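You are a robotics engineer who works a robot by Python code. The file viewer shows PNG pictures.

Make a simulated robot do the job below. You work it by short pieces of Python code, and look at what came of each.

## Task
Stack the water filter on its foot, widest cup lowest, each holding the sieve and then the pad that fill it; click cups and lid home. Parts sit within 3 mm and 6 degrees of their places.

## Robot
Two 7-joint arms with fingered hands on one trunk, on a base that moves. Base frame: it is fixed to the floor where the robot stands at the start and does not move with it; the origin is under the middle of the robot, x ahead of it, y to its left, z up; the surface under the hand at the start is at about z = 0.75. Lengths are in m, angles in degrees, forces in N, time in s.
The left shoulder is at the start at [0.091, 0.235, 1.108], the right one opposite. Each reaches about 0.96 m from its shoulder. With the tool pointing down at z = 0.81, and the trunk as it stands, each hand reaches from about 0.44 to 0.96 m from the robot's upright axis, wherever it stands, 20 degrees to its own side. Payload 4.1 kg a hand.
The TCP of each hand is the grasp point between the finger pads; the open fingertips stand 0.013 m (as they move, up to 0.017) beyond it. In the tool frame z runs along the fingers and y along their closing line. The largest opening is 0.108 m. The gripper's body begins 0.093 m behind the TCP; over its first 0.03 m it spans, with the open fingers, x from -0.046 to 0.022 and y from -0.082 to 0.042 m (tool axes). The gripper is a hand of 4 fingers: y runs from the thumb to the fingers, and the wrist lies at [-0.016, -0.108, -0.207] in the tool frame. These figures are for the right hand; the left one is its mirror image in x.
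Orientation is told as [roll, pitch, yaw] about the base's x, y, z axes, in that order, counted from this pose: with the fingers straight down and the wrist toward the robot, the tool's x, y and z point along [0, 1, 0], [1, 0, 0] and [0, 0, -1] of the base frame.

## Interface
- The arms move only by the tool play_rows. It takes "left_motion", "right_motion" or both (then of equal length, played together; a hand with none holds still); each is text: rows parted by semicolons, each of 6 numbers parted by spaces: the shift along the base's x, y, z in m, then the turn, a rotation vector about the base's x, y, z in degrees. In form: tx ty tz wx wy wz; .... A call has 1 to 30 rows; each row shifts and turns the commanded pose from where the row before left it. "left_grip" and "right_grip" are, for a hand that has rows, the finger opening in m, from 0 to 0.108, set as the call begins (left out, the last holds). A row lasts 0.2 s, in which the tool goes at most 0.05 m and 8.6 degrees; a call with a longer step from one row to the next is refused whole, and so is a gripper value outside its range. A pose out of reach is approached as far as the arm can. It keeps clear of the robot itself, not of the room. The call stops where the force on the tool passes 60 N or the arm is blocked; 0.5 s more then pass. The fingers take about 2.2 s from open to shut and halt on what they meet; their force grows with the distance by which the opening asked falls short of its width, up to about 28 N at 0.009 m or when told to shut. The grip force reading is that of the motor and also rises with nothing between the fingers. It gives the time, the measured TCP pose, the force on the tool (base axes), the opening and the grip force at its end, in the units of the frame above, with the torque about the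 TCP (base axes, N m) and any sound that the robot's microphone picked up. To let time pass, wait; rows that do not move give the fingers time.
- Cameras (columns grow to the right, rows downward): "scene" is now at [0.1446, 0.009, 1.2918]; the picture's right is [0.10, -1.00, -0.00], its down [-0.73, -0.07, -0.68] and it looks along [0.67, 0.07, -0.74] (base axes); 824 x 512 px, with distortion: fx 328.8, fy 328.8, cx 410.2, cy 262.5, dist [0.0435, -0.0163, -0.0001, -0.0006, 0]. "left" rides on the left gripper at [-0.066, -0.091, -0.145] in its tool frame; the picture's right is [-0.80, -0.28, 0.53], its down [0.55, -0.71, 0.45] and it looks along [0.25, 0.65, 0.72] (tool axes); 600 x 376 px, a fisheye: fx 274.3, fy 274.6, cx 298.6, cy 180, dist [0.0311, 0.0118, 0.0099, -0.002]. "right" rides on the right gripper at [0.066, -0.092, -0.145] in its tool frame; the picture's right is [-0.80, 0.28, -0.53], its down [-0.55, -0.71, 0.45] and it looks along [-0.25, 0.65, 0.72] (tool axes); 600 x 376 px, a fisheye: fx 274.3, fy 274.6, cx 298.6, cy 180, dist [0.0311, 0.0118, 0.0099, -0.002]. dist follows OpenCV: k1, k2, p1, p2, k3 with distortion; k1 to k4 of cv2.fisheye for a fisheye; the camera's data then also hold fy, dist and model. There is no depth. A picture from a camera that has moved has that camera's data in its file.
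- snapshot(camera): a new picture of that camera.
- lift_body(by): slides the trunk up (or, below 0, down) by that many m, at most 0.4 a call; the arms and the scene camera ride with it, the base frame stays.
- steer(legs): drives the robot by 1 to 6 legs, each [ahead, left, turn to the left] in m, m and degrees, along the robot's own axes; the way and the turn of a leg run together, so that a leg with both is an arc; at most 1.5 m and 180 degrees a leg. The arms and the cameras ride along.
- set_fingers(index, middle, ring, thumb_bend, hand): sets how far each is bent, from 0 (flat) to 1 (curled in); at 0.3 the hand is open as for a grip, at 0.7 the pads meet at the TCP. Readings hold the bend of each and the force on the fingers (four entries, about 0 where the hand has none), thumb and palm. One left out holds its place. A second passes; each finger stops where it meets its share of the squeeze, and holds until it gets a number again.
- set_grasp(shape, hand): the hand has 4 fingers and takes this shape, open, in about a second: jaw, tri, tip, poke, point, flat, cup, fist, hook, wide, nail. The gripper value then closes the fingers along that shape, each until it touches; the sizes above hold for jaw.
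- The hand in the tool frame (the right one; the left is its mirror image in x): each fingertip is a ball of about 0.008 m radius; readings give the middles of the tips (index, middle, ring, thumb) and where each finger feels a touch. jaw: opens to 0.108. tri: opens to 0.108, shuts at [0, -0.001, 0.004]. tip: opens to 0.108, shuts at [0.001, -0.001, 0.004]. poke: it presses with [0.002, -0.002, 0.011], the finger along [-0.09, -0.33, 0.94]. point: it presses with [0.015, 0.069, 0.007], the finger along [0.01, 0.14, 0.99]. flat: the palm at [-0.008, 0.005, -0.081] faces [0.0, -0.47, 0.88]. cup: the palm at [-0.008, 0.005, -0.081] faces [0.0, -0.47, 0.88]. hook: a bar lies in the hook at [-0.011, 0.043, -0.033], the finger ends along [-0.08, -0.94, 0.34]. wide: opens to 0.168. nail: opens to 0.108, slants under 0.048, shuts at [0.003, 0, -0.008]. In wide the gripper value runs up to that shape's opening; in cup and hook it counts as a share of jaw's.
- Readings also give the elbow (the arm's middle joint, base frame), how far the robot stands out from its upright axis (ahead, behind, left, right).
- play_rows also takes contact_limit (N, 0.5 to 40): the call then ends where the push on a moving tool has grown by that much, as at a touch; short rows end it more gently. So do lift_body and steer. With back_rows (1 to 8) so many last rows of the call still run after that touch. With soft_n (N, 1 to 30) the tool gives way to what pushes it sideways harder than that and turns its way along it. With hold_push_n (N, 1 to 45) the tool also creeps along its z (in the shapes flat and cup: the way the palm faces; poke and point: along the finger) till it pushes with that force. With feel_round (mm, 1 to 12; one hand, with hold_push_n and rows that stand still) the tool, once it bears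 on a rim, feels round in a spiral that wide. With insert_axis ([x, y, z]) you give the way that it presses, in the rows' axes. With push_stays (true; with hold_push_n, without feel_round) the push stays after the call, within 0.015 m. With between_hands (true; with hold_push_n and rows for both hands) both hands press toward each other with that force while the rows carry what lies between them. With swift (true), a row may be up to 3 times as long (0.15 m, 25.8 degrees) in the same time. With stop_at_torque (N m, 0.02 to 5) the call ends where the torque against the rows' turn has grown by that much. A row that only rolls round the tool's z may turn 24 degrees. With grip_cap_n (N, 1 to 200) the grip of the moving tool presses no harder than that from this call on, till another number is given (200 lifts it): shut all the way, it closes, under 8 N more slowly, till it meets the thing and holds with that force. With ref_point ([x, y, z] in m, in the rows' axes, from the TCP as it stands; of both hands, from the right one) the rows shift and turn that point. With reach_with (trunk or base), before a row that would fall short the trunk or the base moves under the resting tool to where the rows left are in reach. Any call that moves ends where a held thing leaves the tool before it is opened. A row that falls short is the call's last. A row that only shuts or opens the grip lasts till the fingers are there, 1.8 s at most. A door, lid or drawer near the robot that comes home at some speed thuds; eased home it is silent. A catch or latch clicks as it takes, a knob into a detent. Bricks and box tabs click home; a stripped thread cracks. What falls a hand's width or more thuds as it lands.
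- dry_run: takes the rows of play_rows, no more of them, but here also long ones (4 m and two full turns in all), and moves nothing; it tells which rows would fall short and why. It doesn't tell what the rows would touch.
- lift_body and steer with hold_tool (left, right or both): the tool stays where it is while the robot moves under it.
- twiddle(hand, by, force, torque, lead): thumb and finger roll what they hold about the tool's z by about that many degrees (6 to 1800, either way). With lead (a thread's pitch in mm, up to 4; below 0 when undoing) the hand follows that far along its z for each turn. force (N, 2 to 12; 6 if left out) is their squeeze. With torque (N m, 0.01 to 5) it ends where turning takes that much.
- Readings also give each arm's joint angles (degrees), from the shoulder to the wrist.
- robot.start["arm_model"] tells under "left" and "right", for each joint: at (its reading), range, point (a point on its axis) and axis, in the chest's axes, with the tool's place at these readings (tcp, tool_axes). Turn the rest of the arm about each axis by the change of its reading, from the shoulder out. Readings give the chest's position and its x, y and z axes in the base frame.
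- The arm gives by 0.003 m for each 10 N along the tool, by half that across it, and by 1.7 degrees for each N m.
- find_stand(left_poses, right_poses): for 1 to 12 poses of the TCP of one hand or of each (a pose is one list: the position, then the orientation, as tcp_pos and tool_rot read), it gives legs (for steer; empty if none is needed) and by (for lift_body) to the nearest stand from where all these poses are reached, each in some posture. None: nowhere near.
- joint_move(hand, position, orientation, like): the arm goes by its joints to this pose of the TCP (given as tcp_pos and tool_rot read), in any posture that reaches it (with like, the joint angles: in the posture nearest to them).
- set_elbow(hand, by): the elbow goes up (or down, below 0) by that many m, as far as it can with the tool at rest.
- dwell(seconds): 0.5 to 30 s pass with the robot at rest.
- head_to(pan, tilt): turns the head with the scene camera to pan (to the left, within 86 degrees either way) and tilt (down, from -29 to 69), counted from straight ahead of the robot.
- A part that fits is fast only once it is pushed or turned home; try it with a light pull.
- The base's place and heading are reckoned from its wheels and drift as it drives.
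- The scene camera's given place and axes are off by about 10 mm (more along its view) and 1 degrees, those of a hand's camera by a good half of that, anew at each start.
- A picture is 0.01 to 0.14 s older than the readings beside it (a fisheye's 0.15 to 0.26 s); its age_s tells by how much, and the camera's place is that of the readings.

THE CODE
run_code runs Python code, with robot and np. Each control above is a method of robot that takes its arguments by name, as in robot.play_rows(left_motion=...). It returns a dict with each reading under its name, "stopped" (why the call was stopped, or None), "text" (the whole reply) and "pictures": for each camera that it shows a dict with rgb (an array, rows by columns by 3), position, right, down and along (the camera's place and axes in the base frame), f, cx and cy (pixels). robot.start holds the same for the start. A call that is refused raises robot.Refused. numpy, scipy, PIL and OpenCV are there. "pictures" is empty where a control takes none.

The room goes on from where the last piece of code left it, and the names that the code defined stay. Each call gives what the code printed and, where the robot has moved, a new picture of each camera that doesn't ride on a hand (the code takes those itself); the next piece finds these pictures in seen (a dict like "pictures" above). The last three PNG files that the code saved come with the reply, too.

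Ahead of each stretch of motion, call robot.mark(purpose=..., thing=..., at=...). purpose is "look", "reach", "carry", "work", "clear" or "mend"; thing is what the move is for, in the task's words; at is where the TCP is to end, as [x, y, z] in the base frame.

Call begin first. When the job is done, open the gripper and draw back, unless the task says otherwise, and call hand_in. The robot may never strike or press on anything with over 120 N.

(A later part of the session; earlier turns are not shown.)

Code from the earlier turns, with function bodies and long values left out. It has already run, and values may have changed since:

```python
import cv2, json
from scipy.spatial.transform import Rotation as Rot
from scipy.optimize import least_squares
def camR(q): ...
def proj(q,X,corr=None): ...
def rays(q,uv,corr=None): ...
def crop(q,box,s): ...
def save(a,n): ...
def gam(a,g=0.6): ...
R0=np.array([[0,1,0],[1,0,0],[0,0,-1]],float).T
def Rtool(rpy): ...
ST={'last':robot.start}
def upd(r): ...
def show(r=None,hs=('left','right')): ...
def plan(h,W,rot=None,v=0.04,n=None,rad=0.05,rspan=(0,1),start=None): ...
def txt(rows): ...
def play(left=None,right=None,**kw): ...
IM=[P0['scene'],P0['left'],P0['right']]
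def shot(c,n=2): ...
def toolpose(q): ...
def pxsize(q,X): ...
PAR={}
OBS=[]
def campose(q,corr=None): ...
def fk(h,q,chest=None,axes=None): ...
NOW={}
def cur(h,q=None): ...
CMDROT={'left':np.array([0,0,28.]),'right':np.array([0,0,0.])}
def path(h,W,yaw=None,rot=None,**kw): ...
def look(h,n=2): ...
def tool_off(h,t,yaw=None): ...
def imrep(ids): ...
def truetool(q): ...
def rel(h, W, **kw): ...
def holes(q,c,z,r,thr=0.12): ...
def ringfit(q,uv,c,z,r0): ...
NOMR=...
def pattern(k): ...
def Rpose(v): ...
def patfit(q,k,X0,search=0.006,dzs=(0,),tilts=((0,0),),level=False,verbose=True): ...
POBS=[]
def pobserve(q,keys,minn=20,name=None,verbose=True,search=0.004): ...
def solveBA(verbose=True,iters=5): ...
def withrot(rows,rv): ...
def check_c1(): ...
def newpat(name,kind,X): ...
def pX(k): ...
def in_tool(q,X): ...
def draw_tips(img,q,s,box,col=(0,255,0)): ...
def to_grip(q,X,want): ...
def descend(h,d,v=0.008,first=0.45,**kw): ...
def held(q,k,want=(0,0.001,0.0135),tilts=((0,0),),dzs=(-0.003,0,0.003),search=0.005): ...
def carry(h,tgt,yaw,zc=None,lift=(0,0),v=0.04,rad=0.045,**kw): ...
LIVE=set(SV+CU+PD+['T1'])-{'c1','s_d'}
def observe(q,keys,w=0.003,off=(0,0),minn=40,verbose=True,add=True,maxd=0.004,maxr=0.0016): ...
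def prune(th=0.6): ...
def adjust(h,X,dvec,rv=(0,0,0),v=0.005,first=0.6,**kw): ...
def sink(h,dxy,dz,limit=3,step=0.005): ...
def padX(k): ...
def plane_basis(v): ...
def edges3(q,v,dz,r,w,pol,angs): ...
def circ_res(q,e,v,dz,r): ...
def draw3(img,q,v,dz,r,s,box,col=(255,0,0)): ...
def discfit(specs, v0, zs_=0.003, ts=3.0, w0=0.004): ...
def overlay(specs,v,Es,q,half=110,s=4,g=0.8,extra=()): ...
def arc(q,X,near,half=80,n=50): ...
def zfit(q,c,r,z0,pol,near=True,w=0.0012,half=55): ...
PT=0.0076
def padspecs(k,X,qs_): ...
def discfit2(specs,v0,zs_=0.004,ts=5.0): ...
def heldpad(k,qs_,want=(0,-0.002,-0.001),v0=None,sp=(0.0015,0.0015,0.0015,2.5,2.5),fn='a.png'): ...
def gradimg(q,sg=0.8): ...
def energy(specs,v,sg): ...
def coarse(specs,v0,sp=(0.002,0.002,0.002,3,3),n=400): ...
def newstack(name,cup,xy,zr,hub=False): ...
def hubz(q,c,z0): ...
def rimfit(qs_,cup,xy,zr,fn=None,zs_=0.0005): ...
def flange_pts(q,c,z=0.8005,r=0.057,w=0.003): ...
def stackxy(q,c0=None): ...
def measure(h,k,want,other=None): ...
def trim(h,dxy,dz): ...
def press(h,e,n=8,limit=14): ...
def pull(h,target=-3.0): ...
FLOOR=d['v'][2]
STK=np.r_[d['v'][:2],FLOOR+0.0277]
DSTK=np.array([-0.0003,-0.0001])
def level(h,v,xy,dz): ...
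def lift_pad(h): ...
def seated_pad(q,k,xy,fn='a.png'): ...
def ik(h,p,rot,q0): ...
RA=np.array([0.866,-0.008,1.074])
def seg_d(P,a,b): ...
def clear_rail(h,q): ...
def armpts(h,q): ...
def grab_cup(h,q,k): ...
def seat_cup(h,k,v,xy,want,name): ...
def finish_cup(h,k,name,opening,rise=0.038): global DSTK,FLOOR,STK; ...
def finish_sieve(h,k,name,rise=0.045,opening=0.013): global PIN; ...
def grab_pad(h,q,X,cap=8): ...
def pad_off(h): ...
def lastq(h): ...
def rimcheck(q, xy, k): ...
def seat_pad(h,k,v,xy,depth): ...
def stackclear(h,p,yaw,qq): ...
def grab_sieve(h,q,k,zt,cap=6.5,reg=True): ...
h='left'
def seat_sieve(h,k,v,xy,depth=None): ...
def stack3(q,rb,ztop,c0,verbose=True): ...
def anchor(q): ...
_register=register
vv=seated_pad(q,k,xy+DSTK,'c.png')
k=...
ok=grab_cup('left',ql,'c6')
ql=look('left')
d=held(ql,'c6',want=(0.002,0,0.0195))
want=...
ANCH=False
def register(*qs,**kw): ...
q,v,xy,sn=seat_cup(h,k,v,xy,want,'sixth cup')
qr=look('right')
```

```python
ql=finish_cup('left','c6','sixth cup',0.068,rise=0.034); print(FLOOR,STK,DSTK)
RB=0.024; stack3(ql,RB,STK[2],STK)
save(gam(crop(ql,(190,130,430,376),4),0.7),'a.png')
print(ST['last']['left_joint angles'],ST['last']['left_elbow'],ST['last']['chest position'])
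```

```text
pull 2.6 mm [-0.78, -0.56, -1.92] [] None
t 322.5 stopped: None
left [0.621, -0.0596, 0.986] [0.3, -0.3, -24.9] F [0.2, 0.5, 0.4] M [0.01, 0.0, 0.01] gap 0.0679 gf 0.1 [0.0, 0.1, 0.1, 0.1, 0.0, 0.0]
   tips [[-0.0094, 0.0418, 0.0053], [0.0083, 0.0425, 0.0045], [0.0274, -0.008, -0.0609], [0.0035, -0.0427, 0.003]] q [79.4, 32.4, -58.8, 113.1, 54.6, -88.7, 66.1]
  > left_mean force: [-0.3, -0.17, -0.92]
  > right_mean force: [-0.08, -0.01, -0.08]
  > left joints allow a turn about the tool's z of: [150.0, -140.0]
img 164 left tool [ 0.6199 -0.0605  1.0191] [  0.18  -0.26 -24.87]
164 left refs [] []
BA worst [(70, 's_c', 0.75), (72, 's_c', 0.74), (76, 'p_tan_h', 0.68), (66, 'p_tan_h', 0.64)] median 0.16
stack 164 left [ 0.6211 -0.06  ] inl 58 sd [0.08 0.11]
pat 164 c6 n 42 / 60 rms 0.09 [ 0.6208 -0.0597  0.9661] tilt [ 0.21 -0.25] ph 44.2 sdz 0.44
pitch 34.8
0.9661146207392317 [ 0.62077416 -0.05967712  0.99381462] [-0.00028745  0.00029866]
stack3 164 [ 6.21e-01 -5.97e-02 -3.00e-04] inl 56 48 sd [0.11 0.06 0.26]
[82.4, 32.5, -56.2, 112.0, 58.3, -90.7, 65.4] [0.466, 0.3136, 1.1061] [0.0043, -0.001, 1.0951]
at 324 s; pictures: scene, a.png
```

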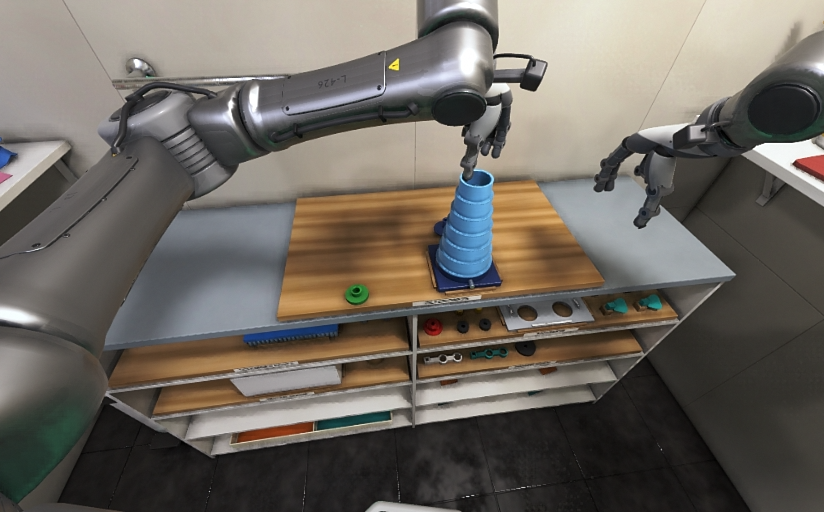

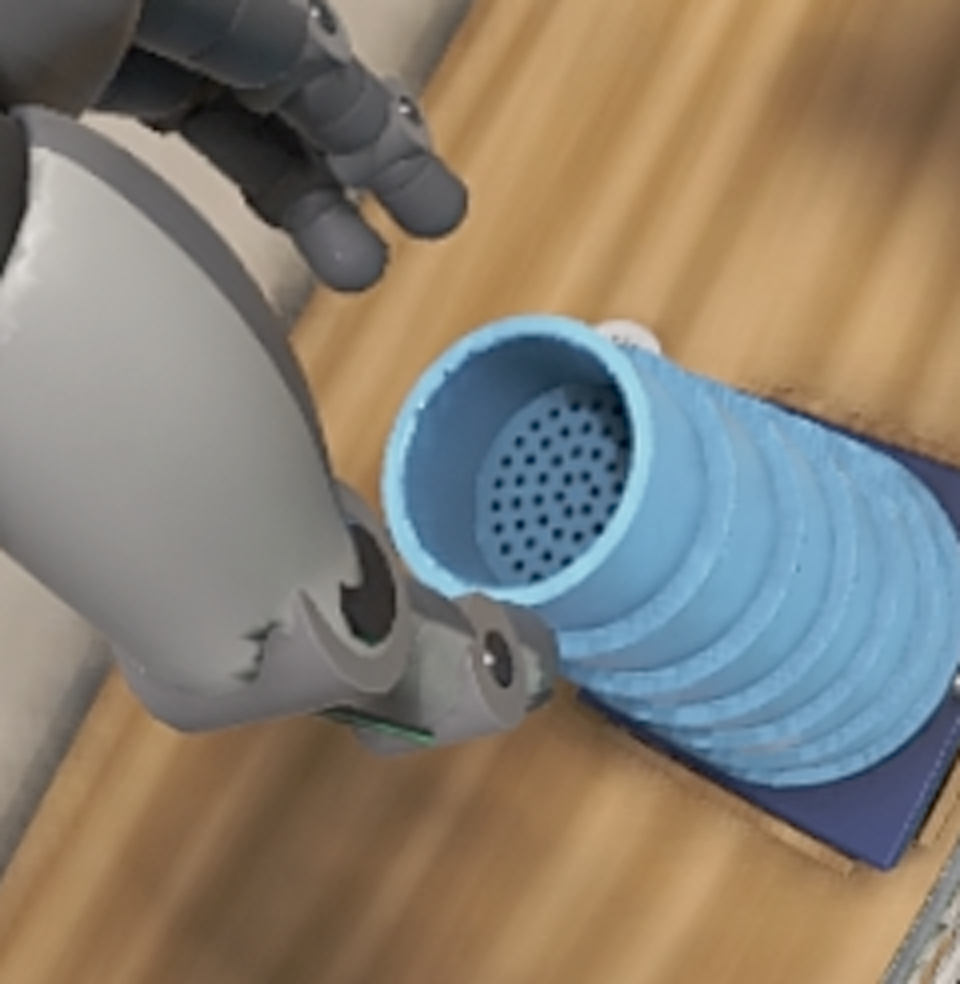

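```python
qr=look('right'); register(qr); x=stack3(qr,0.024,0.991,STK)
save(gam(crop(qr,(30,0,230,130),5),0.8),'c.png')
qs=shot('scene'); 
qq=np.array(ST['last']['left_joint angles']); pts,ax,t,R=fk('left',qq); print(pts.round(3),ax.round(2),t.round(3))
P,a=armpts('left',qq)
im=cv2.resize(qs['rgb'],None,fx=2,fy=2,interpolation=cv2.INTER_CUBIC).copy()
def dot(X,r,col):
    uv=proj(qs,X)[0]*2; d=(np.array(X)-qs['position'])@np.array(qs['along']); cv2.circle(im,tuple(int(u) for u in uv),max(2,int(r/d*qs['f']*2)),col,1)
for p_ in P[::3]: dot(p_,0.045,(255,0,0))
for p_ in pts[3:]: dot(p_,0.004,(0,255,0))
dot(t+R@[-0.066,-0.091,-0.145],0.003,(255,255,0)); dot(t+R@[0.016,-0.108,-0.207],0.003,(0,255,255)); dot(RA,0.012,(255,0,255)); dot(RB if np.ndim(RB) else RA,0.012,(255,0,255))
save(im[0:600,200:1300],'a.png'); print(RA)
```

```text
img 165 right tool [ 0.5983 -0.2886  0.9711] [ 0.09 -0.54 12.33]
165 right refs ['s_c'] []
BA worst [(70, 's_c', 0.75), (72, 's_c', 0.74), (76, 'p_tan_h', 0.68), (66, 'p_tan_h', 0.64)] median 0.16
stack3 165 [ 0.6205 -0.058  -0.0007] inl 60 40 sd [0.1  0.13 0.13]
[[ 7.000e-02  1.650e-01  1.096e+00]
 [ 9.100e-02  2.330e-01  1.114e+00]
 [ 2.010e-01  2.660e-01  1.109e+00]
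 [ 4.670e-01  3.150e-01  1.105e+00]
 [ 4.890e-01  2.110e-01  1.134e+00]
 [ 5.230e-01 -1.000e-03  1.228e+00]
 [ 5.530e-01 -1.400e-02  1.185e+00]] [[-0.   -0.95 -0.3 ]
 [ 0.13 -0.29  0.95]
 [-0.96 -0.29  0.04]
 [ 0.04 -0.26 -0.96]
 [ 0.09  0.96 -0.26]
 [-0.83 -0.07 -0.56]
 [-0.55  0.25  0.79]] [ 0.616 -0.06   1.022]
[ 0.866 -0.008  1.074]
at 324 s; pictures: c.png, a.png
```

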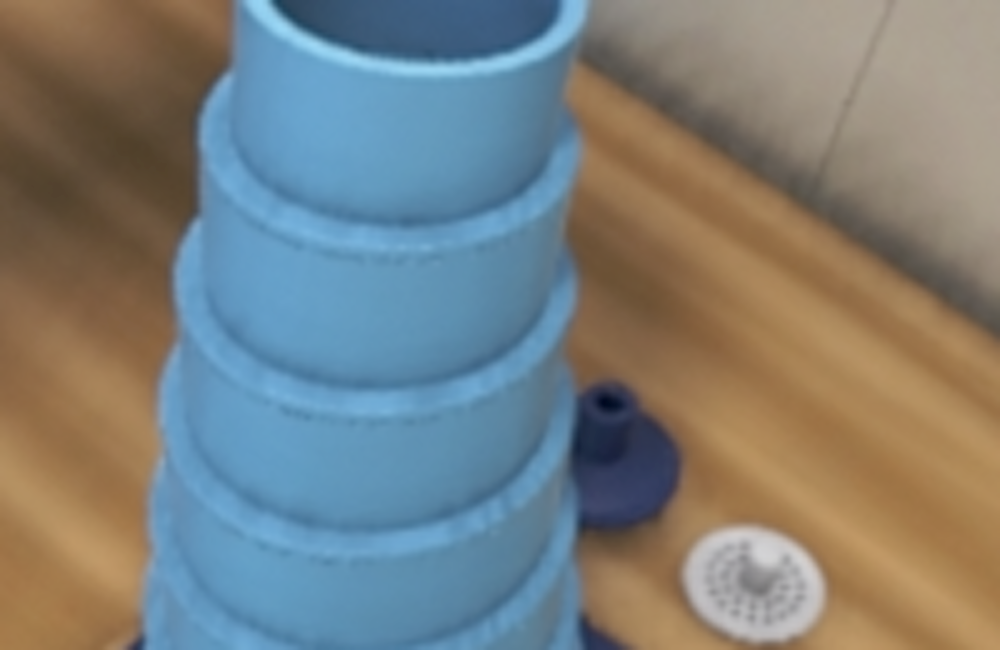

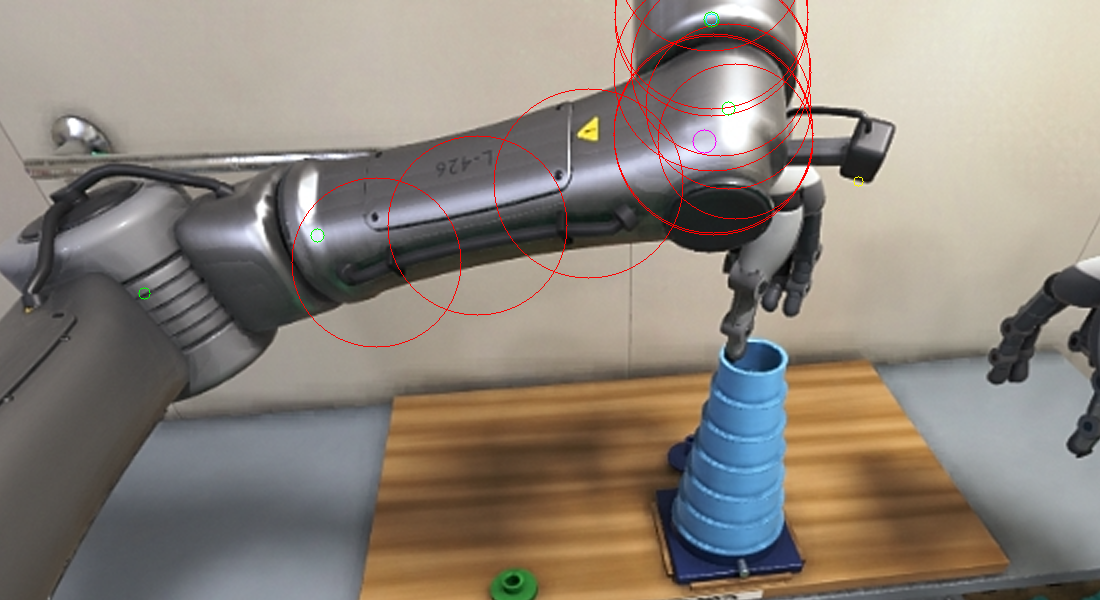

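```python
RB=np.array([0.73,0.60,1.073]); BORE=0.024
FLOOR=0.9630; STK=np.array([0.6205,-0.0582,0.9907]); DSTK=np.array([-0.00015,0.00015])
def anchor(q):
    if any(o[0]==q['id'] for o in OBS) or any(o[0]==q['id'] for o in POBS): return
    x=stack3(q,BORE,STK[2],STK); dz=float(np.clip((x[2]+0.0005)*0.85,-0.003,0.003)); d=camR(q).T@np.array([0,0,-dz])
    for j in range(3): PAR[f"i{q['id']}.{j}"]=PAR.get(f"i{q['id']}.{j}",0)+d[j]
    q.pop('_pose',None)
zs=np.linspace(0.772,0.991,45); rs_=np.interp(zs,[0.772,0.802,0.963,0.9635,0.991],[0.06,0.058,0.033,0.027,0.027])
def dstack(P):
    rr=np.linalg.norm(P[:,:2]-STK[:2],axis=1)[:,None]; return np.sqrt(np.maximum(rr-rs_,0)**2+(P[:,2:3]-zs)**2).min(1)
def body(qq,p,R):
    pts,ax,t,R_=fk('left',qq); P,a=armpts('left',qq); T=lambda L:np.array(L)@R.T+p; s=np.linspace(0,1,6)[:,None]
    c=np.array([-0.066,-0.091,-0.145])-0.016*np.array([0.25,0.65,0.72])
    return {'arm':(P[:24],0.045),'link':(T(np.array([0.016,-0.108,-0.207])*(1-s)+np.array([0.012,-0.02,-0.10])*s),0.042),'cam':(T(c*(1-s)+np.array([0.0,-0.07,-0.16])*s),0.022),
      'fing':(T([[0,0.03,0],[0,0.05,-0.03],[0.01,0.045,-0.07],[0,-0.03,0],[0,-0.045,-0.03],[0,-0.045,-0.07],[0.03,0,-0.06]]),0.016),'upper':(pts[3]*(1-s)+pts[4]*s,0.055)}
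def check(rows,p0,rot0,q0,verbose=True):
    p=np.array(p0,float); R=Rtool(rot0); qq=np.array(q0,float); worst={}
    for i,rw in enumerate(rows):
        p=p+rw[:3]; R=Rot.from_rotvec(rw[3:],degrees=True).as_matrix()@R; e=Rot.from_matrix(R@R0.T).as_euler('xyz',degrees=True)
        qq=ik('left',p,e,qq); B=body(qq,p,R); o={}
        for n,(P,r_) in B.items():
            o[n+'-stack']=dstack(P).min()-r_; o[n+'-rail']=seg_d(P,RA,RB).min()-r_-0.011; o[n+'-wall']=0.909-(P[:,:2]@[0.976,0.218]).max()-r_
        for n,x in o.items(): worst[n]=min(worst.get(n,1),x)
        if verbose: print(i,p.round(3),round(e[2]),qq.round(0),{n:round(x*1000) for n,x in o.items() if x<0.06})
    return {n:round(x*1000) for n,x in worst.items() if x<0.07},qq
cur('left'); q0=np.array(ST['last']['left_joint angles']); sc=pX('s_c')
W=[[0.645,0.06,1.022],[0.70,0.075,0.875],[0.742,-0.01,0.832],[sc[0],sc[1],0.826]]
rows=plan('left',W,[0,0,-90],start=(NOW['left'][0],CMDROT['left']),v=0.035,rad=0.045,rspan=(0.1,0.8))
rows2=np.vstack([rows,[[0,0,-0.02,0,0,0]]*2])
print(check(rows2,NOW['left'][0],CMDROT['left'],q0))
print(robot.dry_run(left_motion=txt(rows2))['text'])
```

```text
0 [ 0.622 -0.053  1.019] -25 [ 82.  33. -56. 112.  59. -90.  64.] {'fing-stack': 12}
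1 [ 0.626 -0.032  1.02 ] -25 [ 81.  36. -55. 113.  60. -89.  63.] {'fing-stack': 14}
2 [6.330e-01 1.000e-03 1.021e+00] -29 [ 78.  40. -53. 114.  63. -86.  55.] {'fing-stack': 28}
3 [0.641 0.034 1.019] -37 [ 76.  45. -50. 113.  67. -82.  44.] {'fing-stack': 50}
4 [0.653 0.059 1.   ] -44 [ 72.  47. -48. 111.  71. -77.  32.] {}
5 [0.665 0.065 0.969] -51 [ 70.  47. -49. 108.  74. -73.  20.] {}
6 [0.677 0.069 0.937] -58 [ 68.  45. -49. 103.  78. -70.   8.] {}
7 [0.689 0.071 0.905] -66 [ 66.  43. -49.  97.  82. -69.  -5.] {}
8 [0.703 0.062 0.876] -73 [ 66.  39. -49.  90.  86. -69. -17.] {'arm-rail': 47}
9 [0.718 0.038 0.856] -80 [ 68.  34. -50.  80.  89. -70. -29.] {'arm-rail': 27, 'link-rail': 60, 'fing-stack': 54}
10 [0.731 0.01  0.843] -88 [ 71.  27. -50.  69.  92. -73. -41.] {'arm-rail': 17, 'link-rail': 42, 'fing-stack': 50}
11 [ 0.741 -0.022  0.833] -90 [ 73.  22. -50.  60.  93. -73. -46.] {'arm-rail': 19, 'link-rail': 39, 'fing-stack': 51}
12 [ 0.746 -0.055  0.828] -90 [ 76.  16. -51.  53.  92. -72. -47.] {'arm-rail': 25, 'link-stack': 58, 'link-rail': 43, 'fing-stack': 58}
13 [ 0.748 -0.076  0.827] -90 [ 77.  13. -51.  49.  92. -71. -48.] {'arm-stack': 58, 'arm-rail': 28, 'link-stack': 58, 'link-rail': 46, 'cam-stack': 50, 'fing-stack': 57}
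14 [ 0.749 -0.084  0.826] -90 [ 78.  12. -51.  47.  92. -71. -49.] {'arm-stack': 53, 'arm-rail': 30, 'link-stack': 58, 'link-rail': 47, 'cam-stack': 44, 'fing-stack': 57}
15 [ 0.749 -0.084  0.806] -90 [ 77.  11. -51.  45.  92. -70. -51.] {'arm-stack': 42, 'arm-rail': 45, 'link-stack': 55, 'link-rail': 57, 'cam-stack': 40, 'fing-stack': 55}
16 [ 0.749 -0.084  0.786] -90 [ 76.  10. -51.  42.  92. -69. -53.] {'arm-stack': 32, 'link-stack': 52, 'cam-stack': 37, 'fing-stack': 53}
({'arm-stack': 32, 'arm-rail': 17, 'link-stack': 52, 'link-rail': 39, 'cam-stack': 37, 'fing-stack': 12}, array([ 76.12280831,   9.54589449, -51.45182378,  42.33594378,
        91.66524584, -68.98450375, -52.83898731]))
every row is in reach
left fingertips at the last pose, as now bent (base frame): [[0.739, -0.126, 0.781], [0.758, -0.126, 0.782], [0.775, -0.076, 0.846], [0.753, -0.042, 0.783]]
at 324 s; pictures: scene
```

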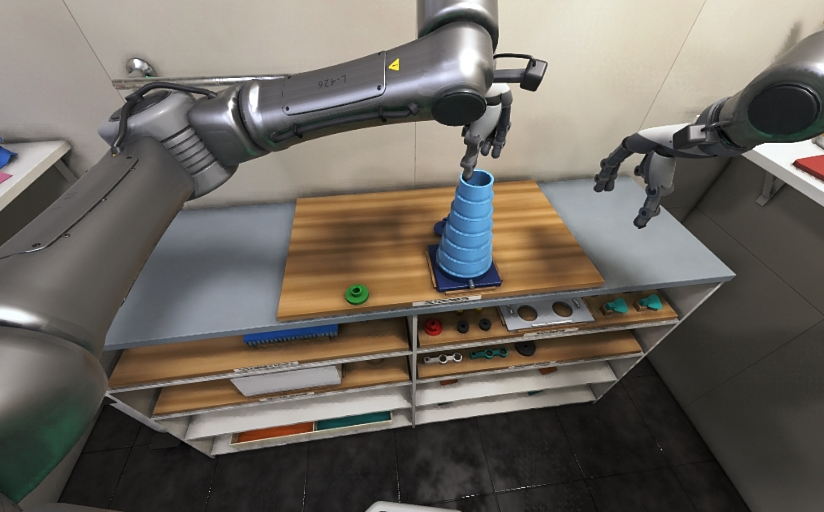

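```python
best=[]
for yaw in (-85,-88):
  for W in ([[0.64,0.06,1.022],[0.68,0.07,0.87],[0.722,0.0,0.828],[sc[0],sc[1],0.823]],[[0.635,0.055,1.022],[0.67,0.065,0.86],[0.715,0.0,0.826],[0.735,-0.05,0.824],[sc[0],sc[1],0.820]]):
    for rsp in ((0.1,0.85),(0.1,0.95)):
        rows=plan('left',W,[0,0,yaw],start=(NOW['left'][0],CMDROT['left']),v=0.035,rad=0.04,rspan=rsp)
        rows2=np.vstack([rows,[[0,0,-(W[-1][2]-0.786)/2,0,0,0]]*2])
        print(yaw,W[1],rsp,len(rows),check(rows2,NOW['left'][0],CMDROT['left'],q0,False)[0])
ims=[]
for i in (102,126,134,103):
    qq_=IM[i]; im=cv2.resize(gam(qq_['rgb'],0.8),None,fx=1.5,fy=1.5).copy()
    for s_ in np.linspace(0,1,40):
        uv=proj(qq_,RA*(1-s_)+RB*s_)[0]*1.5
        if np.isfinite(uv).all(): cv2.circle(im,tuple(int(u) for u in uv),2,(255,0,0),-1)
    ims.append(im)
save(np.vstack([np.hstack(ims[:2]),np.hstack(ims[2:])]),'a.png')
qs=IM[max(i for i,q in enumerate(IM) if q['cam']=='scene' and i<100)]; im=cv2.resize(qs['rgb'],None,fx=2,fy=2).copy()
for s_ in np.linspace(0,1,40): cv2.circle(im,tuple(int(u) for u in proj(qs,RA*(1-s_)+RB*s_)[0]*2),2,(255,0,0),-1)
save(im[:500,100:1100],'b.png')
```

```text
-85 [0.68, 0.07, 0.87] (0.1, 0.85) 15 {'arm-stack': 26, 'arm-rail': 36, 'link-stack': 50, 'link-rail': 57, 'cam-stack': 27, 'fing-stack': 12}
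-85 [0.68, 0.07, 0.87] (0.1, 0.95) 15 {'arm-stack': 26, 'arm-rail': 36, 'link-stack': 48, 'link-rail': 57, 'cam-stack': 27, 'fing-stack': 12}
-85 [0.67, 0.065, 0.86] (0.1, 0.85) 15 {'arm-stack': 26, 'arm-rail': 38, 'link-stack': 45, 'link-rail': 58, 'cam-stack': 27, 'fing-stack': 12}
-85 [0.67, 0.065, 0.86] (0.1, 0.95) 15 {'arm-stack': 26, 'arm-rail': 38, 'link-stack': 43, 'link-rail': 58, 'cam-stack': 27, 'fing-stack': 12}
-88 [0.68, 0.07, 0.87] (0.1, 0.85) 15 {'arm-stack': 31, 'arm-rail': 33, 'link-stack': 50, 'link-rail': 52, 'cam-stack': 33, 'fing-stack': 12}
-88 [0.68, 0.07, 0.87] (0.1, 0.95) 15 {'arm-stack': 31, 'arm-rail': 33, 'link-stack': 49, 'link-rail': 52, 'cam-stack': 33, 'fing-stack': 12}
-88 [0.67, 0.065, 0.86] (0.1, 0.85) 15 {'arm-stack': 31, 'arm-rail': 35, 'link-stack': 46, 'link-rail': 53, 'cam-stack': 33, 'fing-stack': 12}
-88 [0.67, 0.065, 0.86] (0.1, 0.95) 15 {'arm-stack': 31, 'arm-rail': 35, 'link-stack': 44, 'link-rail': 53, 'cam-stack': 33, 'fing-stack': 12}
at 324 s; pictures: a.png, b.png
```

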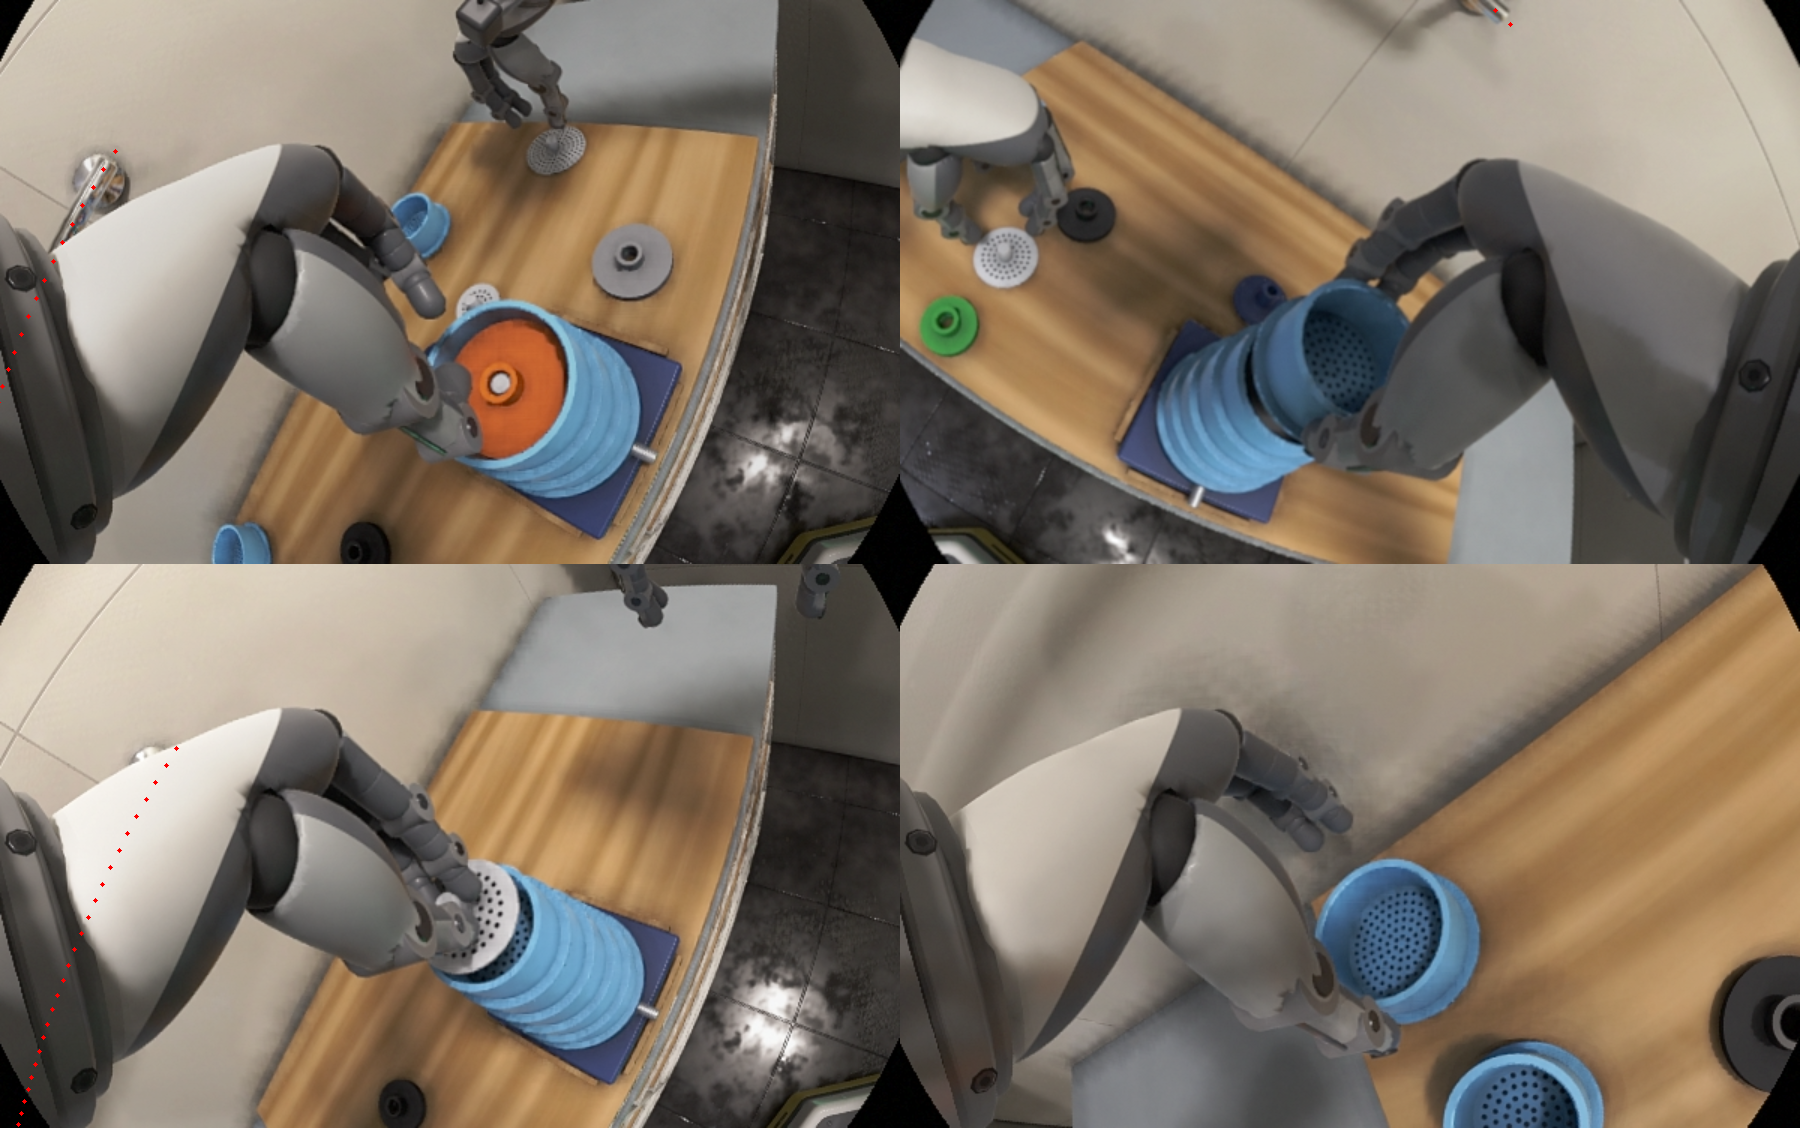

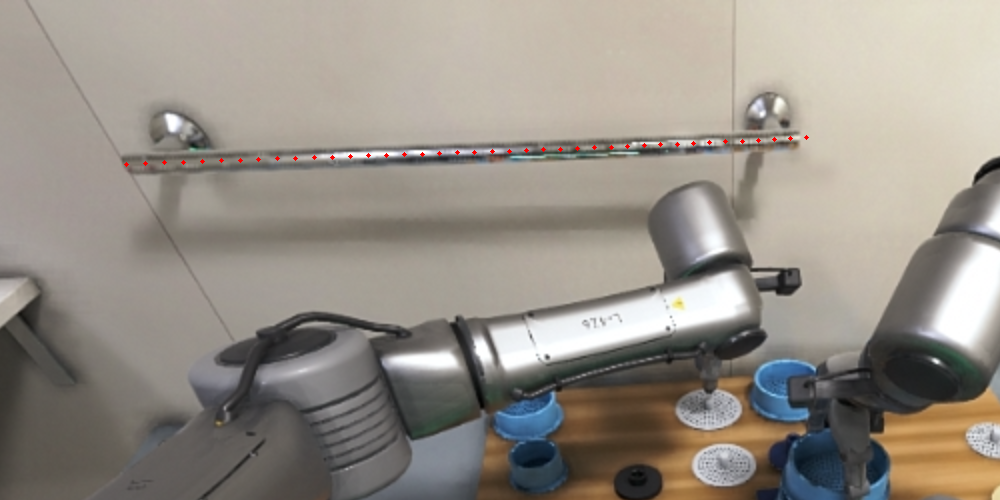

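```python
L0=np.array([0.7343,-0.0189])
ims=[]
ids=[145,109,124,125,117,165]
for i in ids:
    qq_=IM[i]; uv=proj(qq_,[*L0,0.788])[0]; hw=int(0.045/pxsize(qq_,[*L0,0.788])); S=600/(2*hw)
    x0,y0=int(uv[0])-hw,int(uv[1])-hw
    M=np.array([[S,0,-x0*S+0.5*S-0.5],[0,S,-y0*S+0.5*S-0.5]]); im=cv2.warpAffine(gam(qq_['rgb'],0.6),M,(600,600),flags=cv2.INTER_CUBIC)
    for z,r_,col in ((0.804,0.0095,(255,0,0)),(0.804,0.005,(255,0,0)),(0.778,0.027,(255,255,0)),(0.7712,0.0235,(0,255,0))):
        a=np.linspace(0,2*np.pi,40); U=proj(qq_,np.c_[L0[0]+r_*np.cos(a),L0[1]+r_*np.sin(a),0*a+z])@M[:,:2].T+M[:,2]
        for u in U: cv2.circle(im,(int(u[0]),int(u[1])),1,col,-1)
    ims.append(im)
save(np.vstack([np.hstack(ims[:3]),np.hstack(ims[3:])]),'a.png')
```

```text
at 324 s; pictures: a.png
```

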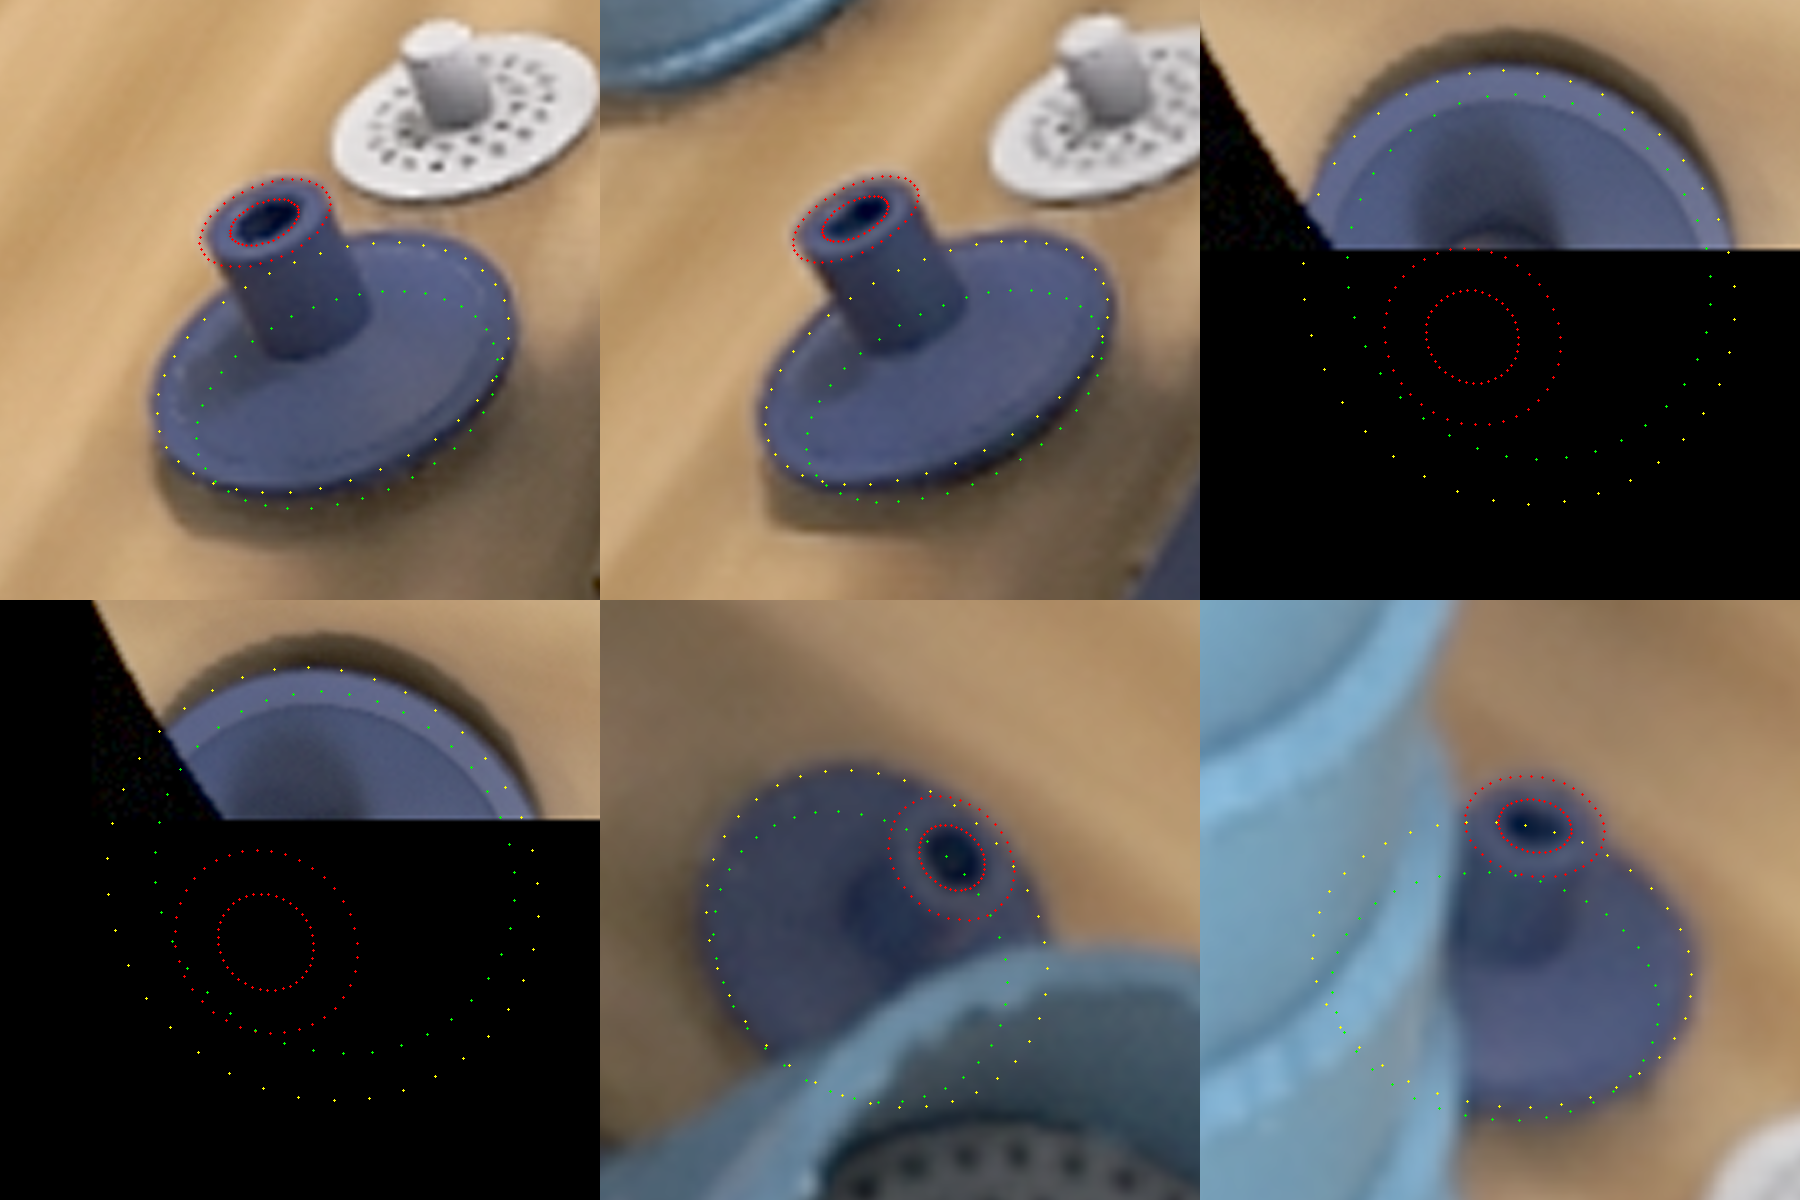

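```python
h='left'; k='s_c'; cur(h)
W=[[0.635,0.055,1.024],[0.67,0.065,0.862],[0.715,0.0,0.831],[0.735,-0.05,0.829],[sc[0],sc[1],0.824]]
robot.mark(purpose="reach",thing="sieve for the sixth cup",at=[float(sc[0]),float(sc[1]),0.786])
p0=NOW[h][0].copy(); r0=CMDROT[h].copy()
rows=path(h,W,yaw=-88,v=0.032,rad=0.04,rspan=(0.1,0.88))
print(len(rows),check(rows,p0,r0,q0,False))
r=play(left=rows,left_grip=0.03); show(r,[h])
ql=look(h); qr=look('right'); register(ql,qr); print('in tool',(in_tool(ql,pX(k))*1000).round(1)); stackxy(qr)
save(gam(ql['rgb'],0.7),'a.png'); save(gam(qr['rgb'],0.7),'b.png')
```

```text
16 ({'arm-stack': 51, 'arm-rail': 32, 'link-stack': 46, 'link-rail': 52, 'cam-stack': 39, 'fing-stack': 12}, array([ 77.37470739,  12.93832522, -52.27852553,  49.09096879,
        91.83243317, -69.3860208 , -45.70472191]))
t 327.9 stopped: None
left [0.7501, -0.0832, 0.8249] [0.5, 0.1, -87.7] F [0.5, -0.8, 0.5] M [-0.01, 0.0, 0.01] gap 0.0312 gf 0.1 [0.1, 0.1, 0.0, 0.1, 0.0, 0.0]
   tips [[-0.0091, 0.0231, 0.0039], [0.0088, 0.0216, 0.0035], [0.0266, -0.0076, -0.0594], [0.0009, -0.0229, 0.0033]] q [76.7, 14.8, -53.5, 53.5, 91.5, -68.3, -43.1]
  > left joints allow a turn about the tool's z of: [10.0, -150.0]
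img 167 left tool [ 0.7484 -0.0816  0.8233] [  0.51   0.11 -87.77]
img 168 right tool [ 0.5982 -0.2885  0.9711] [ 0.1  -0.54 12.33]
167 left refs ['s_c'] ['s_c']
168 right refs ['s_c'] []
BA worst [(70, 's_c', 0.75), (72, 's_c', 0.74), (76, 'p_tan_h', 0.68), (66, 'p_tan_h', 0.64)] median 0.16
in tool [-1.4  3.1 49. ]
stack 168 right [ 0.62  -0.058] inl 60 sd [0.09 0.09]
at 328 s; pictures: scene, a.png, b.png
```

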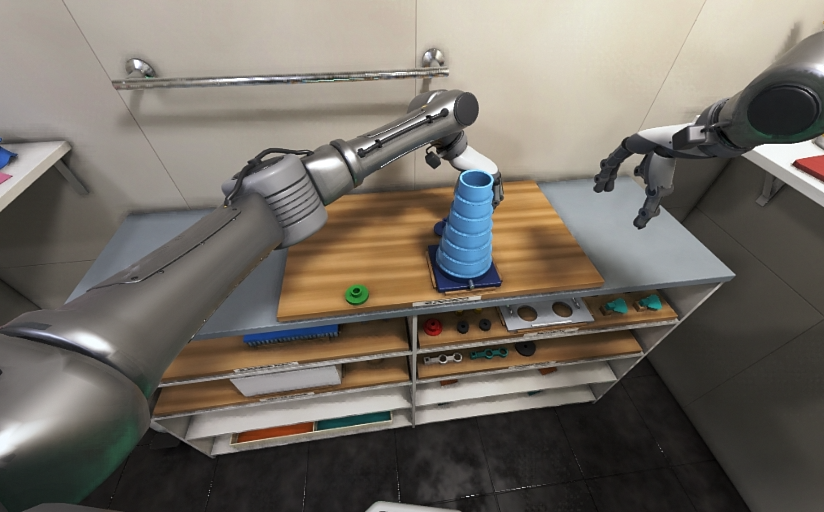

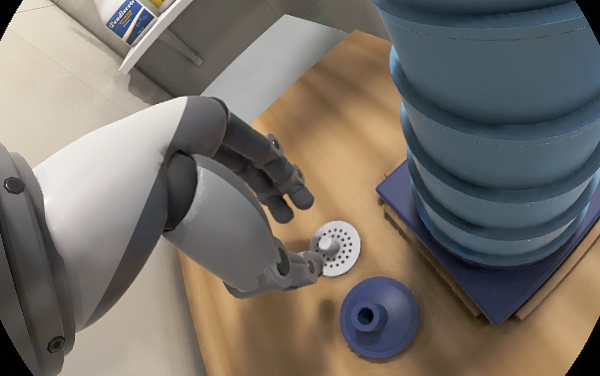

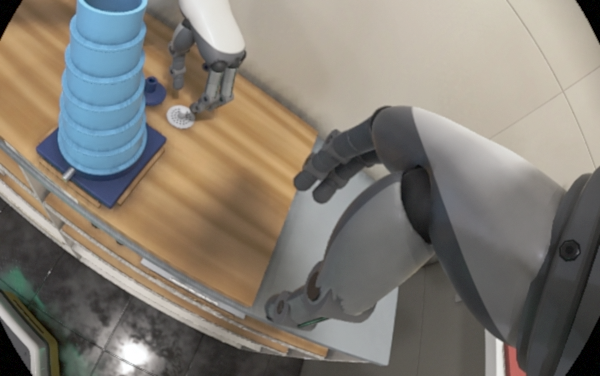

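```python
QL_LID=ql
def grab_sieve(h,q,k,zt,cap=6.5,opening=0.026):
    d=to_grip(q,pX(k),(0.0 ,0.0008,zt)); print('descend',(d*1000).round(1))
    r=play(**{h:rel(h,[[d[0],d[1],d[2]*0.45],d],v=0.007,rad=0.005),h+'_grip':opening},contact_limit=3); show(r,[h])
    if r['stopped'] and r[h+'_tcp_pos'][2]>0.792: return False
    q=look(h); register(q); t=in_tool(q,pX(k)); print('in tool',(t*1000).round(1))
    d=np.zeros(3)
    if t[2]>zt+0.0015 or abs(t[0])>0.003 or t[2]<zt-0.001: d=to_grip(q,pX(k),(0.0,0.0008,zt))
    r=play(**{h:[np.r_[d/2,0,0,0]]*2+[[0]*6]*5,h+'_grip':0.0},grip_cap_n=cap); show(r,[h]); LIVE.discard(k); cur(h)
    ff=r[h+'_finger forces']; return ff[4]>2 and ff[0]>1 and ff[1]>1
ok=grab_sieve(h,ql,k,0.0118); print(ok)
q=look(h); d=held(q,k,want=(0,0.003,0.012)); save(gam(q['rgb'],0.7),'a.png'); save(gam(crop(q,(190,130,430,376),4),0.7),'b.png')
```

```text
descend [ -0.9  -2.3 -37.3]
t 330.1 stopped: None
left [0.7479, -0.0871, 0.7885] [0.5, 0.0, -87.7] F [0.3, 0.1, -0.2] M [-0.01, -0.04, 0.0] gap 0.0246 gf 0.1 [0.1, 0.1, 0.0, 0.0, 0.0, 0.0]
   tips [[-0.0087, 0.02, 0.004], [0.0082, 0.02, 0.0036], [0.0267, -0.0081, -0.0603], [0.0014, -0.0207, 0.0027]] q [74.6, 12.5, -53.8, 50.2, 90.3, -66.3, -46.0]
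  > left joints allow a turn about the tool's z of: [10.0, -150.0]
img 169 left tool [ 0.7479 -0.0846  0.7855] [ 4.500e-01  5.000e-02 -8.778e+01]
169 left refs ['s_c'] []
BA worst [(70, 's_c', 0.75), (72, 's_c', 0.74), (76, 'p_tan_h', 0.68), (66, 'p_tan_h', 0.64)] median 0.16
in tool [ 0.6 -0.7 11.7]
t 332.4 stopped: None
left [0.7479, -0.087, 0.7886] [0.5, 0.0, -87.7] F [0.6, 0.1, 0.5] M [0.01, -0.02, 0.02] gap 0.0032 gf 4.8 [2.4, 2.9, 0.0, 0.0, 3.9, 0.0]
   tips [[-0.0089, 0.0075, 0.0051], [0.009, 0.0082, 0.0034], [0.0269, -0.0071, -0.0678], [-0.0004, -0.0113, 0.0027]] q [74.6, 12.5, -53.8, 50.3, 90.3, -66.2, -46.0]
  > left_mean force: [-0.07, 0.06, 0.35]
  > left_touch: [[-0.0039, 0.0054, 0.0052], [0.005, 0.0055, 0.0038], -, [-0.0003, -0.0059, 0.0028]]
  > right_mean force: [0.07, -0.12, -0.04]
  > left joints allow a turn about the tool's z of: [10.0, -150.0]
True
img 170 left tool [ 0.7479 -0.0845  0.7856] [ 4.800e-01  5.000e-02 -8.778e+01]
pat 170 s_c n 10 / 30 rms 0.29 [ 0.7464 -0.0828  0.7772] tilt [5.19 4.57] ph 50.9 sdz 2.03
   in tool [-1.4 -1.8  8.3]
at 332 s; pictures: scene, a.png, b.png
```

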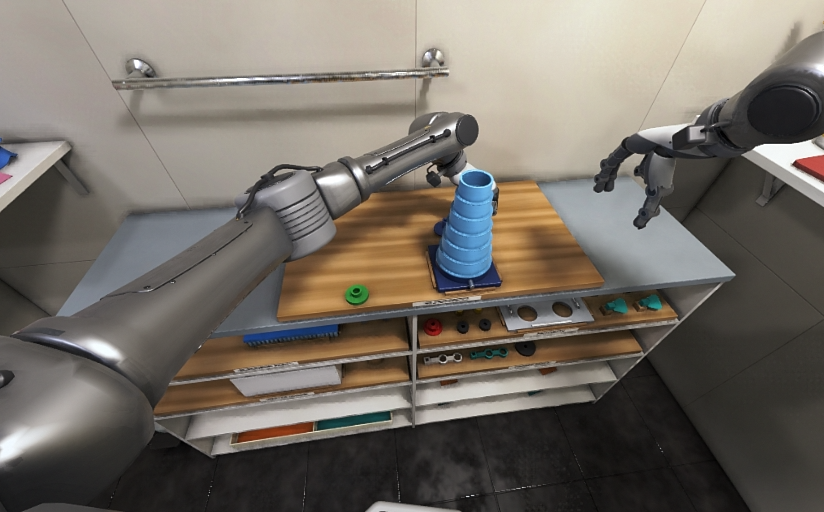

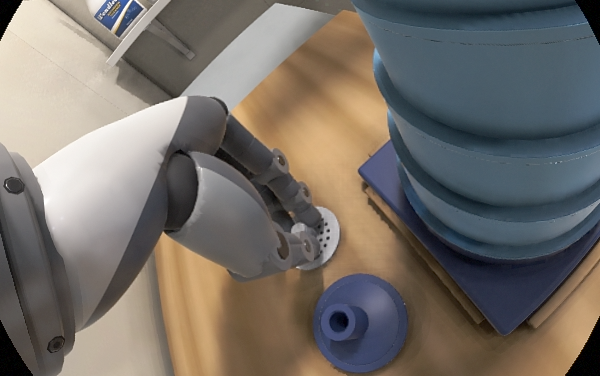

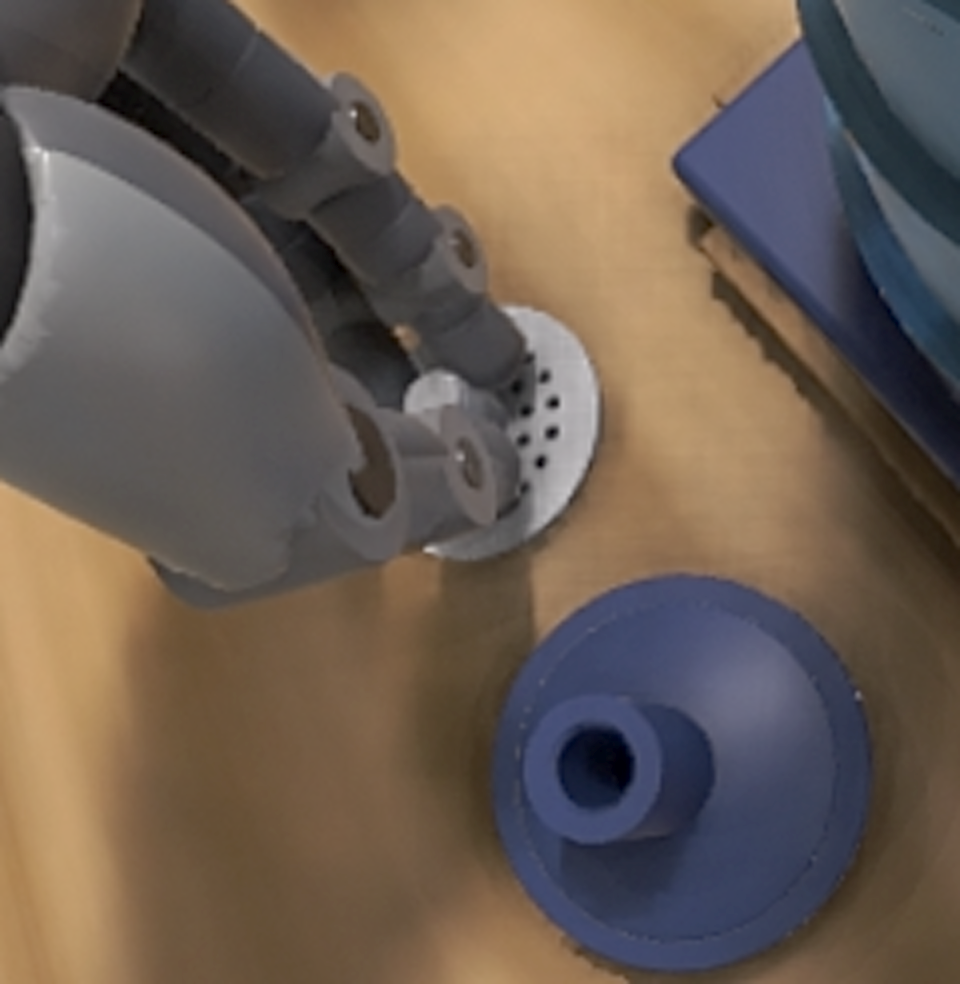

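```python
q170=q
def sievefit(q,k,want,ph=None,zs=0.0006,ts=1.5,fn='a.png'):
    R,p=truetool(q); X0=p+R@np.array(want); pat,r0,n0=pattern(k); rs=NOMR[k]
    uv=holes(q,X0,X0[2],np.linalg.norm(pat,axis=1).max()+0.006); t,D=rays(q,uv)
    v=np.r_[X0,0,0]; angs=arc(q,v,True,115,70); q['_pose']=campose(q)
    for it in range(3):
        e=edges3(q,v,0,rs,(0.003 if it==0 else 0.0013),[-1,-1,-1],angs)
        def rad(x):
            Rt=plane_basis(x); nn=Rt[:,2]; return np.linalg.norm(((t+D*(((x[:3]-t)@nn)/(D@nn))[:,None]-x[:3])@Rt)[:,:2],axis=1)
        def f(x):
            rr=rad(x); hr=(((rr-r0+0.0025)%0.005)-0.0025)/0.0002*(it>0)
            return np.r_[circ_res(q,e,x,0,rs)/0.4,hr,((R.T@(x[:3]-p))[2]-want[2])/zs*3,x[3:5]/np.radians(ts)*2]
        s=least_squares(f,v,loss='cauchy',x_scale=[.001,.001,.001,.02,.02]); v=s.x
    print('sieve',v[:3].round(4),'tilt',np.degrees(v[3:5]).round(1),'in tool',(R.T@(v[:3]-p)*1000).round(1),'edge inl',int((np.abs(s.fun[:len(e)])<1.5).sum()),'holes',int((np.abs(s.fun[len(e):-3])<1.5).sum()),len(uv))
    save(cv2.resize(overlay([(q,0,rs,None,angs)],v,[e],q,55,8,0.8,extra=[(v,0,r0),(v,0,r0+0.005),(v,0.014,0.006)]),(880,880)),fn); return v
v=sievefit(q170,'s_c',(0.0,0.001,0.0117))
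# lid
qsL=[QL_LID,IM[169],IM[145],IM[109]]
A=np.arange(0,360,8.)
par=np.array([L0[0],L0[1],0.8035,0.779,0.009,0.005,0.028,0.0235])
def circs(x): return [(x[2],x[4]),(x[2],x[5]),(x[3],x[6]),(x[3],x[7])]
for it in range(3):
    E=[]
    for qq_ in qsL:
        for j,(z,r_) in enumerate(circs(par)):
            if qq_['id'] in (145,109) and j==3: continue
            an=A if (j!=2 or qq_['id']>160) else arc(qq_,np.r_[par[:2],z],False,100,40)
            E.append((qq_,j,edges3(qq_,np.r_[par[:2],z,0,0],0,r_,0.0016 if it==0 else 0.001,None,an)))
    f=lambda x:np.concatenate([circ_res(qq_,e,np.r_[x[:2],circs(x)[j][0],0,0],0,circs(x)[j][1])/0.3 for qq_,j,e in E if len(e)])
    s=least_squares(f,par,loss='cauchy',x_scale=0.001); par=s.x; print(par.round(4),(np.abs(s.fun)<1.5).mean())
ims=[]
for qq_ in qsL[:2]:
    v_=np.r_[par[:2],par[3],0,0]; sp=[(qq_,z-par[3],r_,None,A) for z,r_ in circs(par)]
    ims.append(cv2.resize(overlay(sp,v_,[e for a_,j,e in E if a_ is qq_],qq_,60,7,0.6,extra=[(v_,0.006,0.009)]),(840,840)))
save(np.hstack(ims),'b.png')
```

```text
sieve [ 0.7479 -0.0857  0.7739] tilt [0.6 0.3] in tool [-0.2  1.3 11.7] edge inl 59 holes 9 18
[ 0.7339 -0.0191  0.804   0.7794  0.0091  0.0049  0.0281  0.0234] 0.7673267326732673
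[ 0.7338 -0.0191  0.8042  0.7796  0.009   0.005   0.028   0.0234] 0.8294701986754967
[ 0.7338 -0.0191  0.8043  0.7797  0.009   0.005   0.028   0.0234] 0.8165289256198347
at 332 s; pictures: a.png, b.png
```

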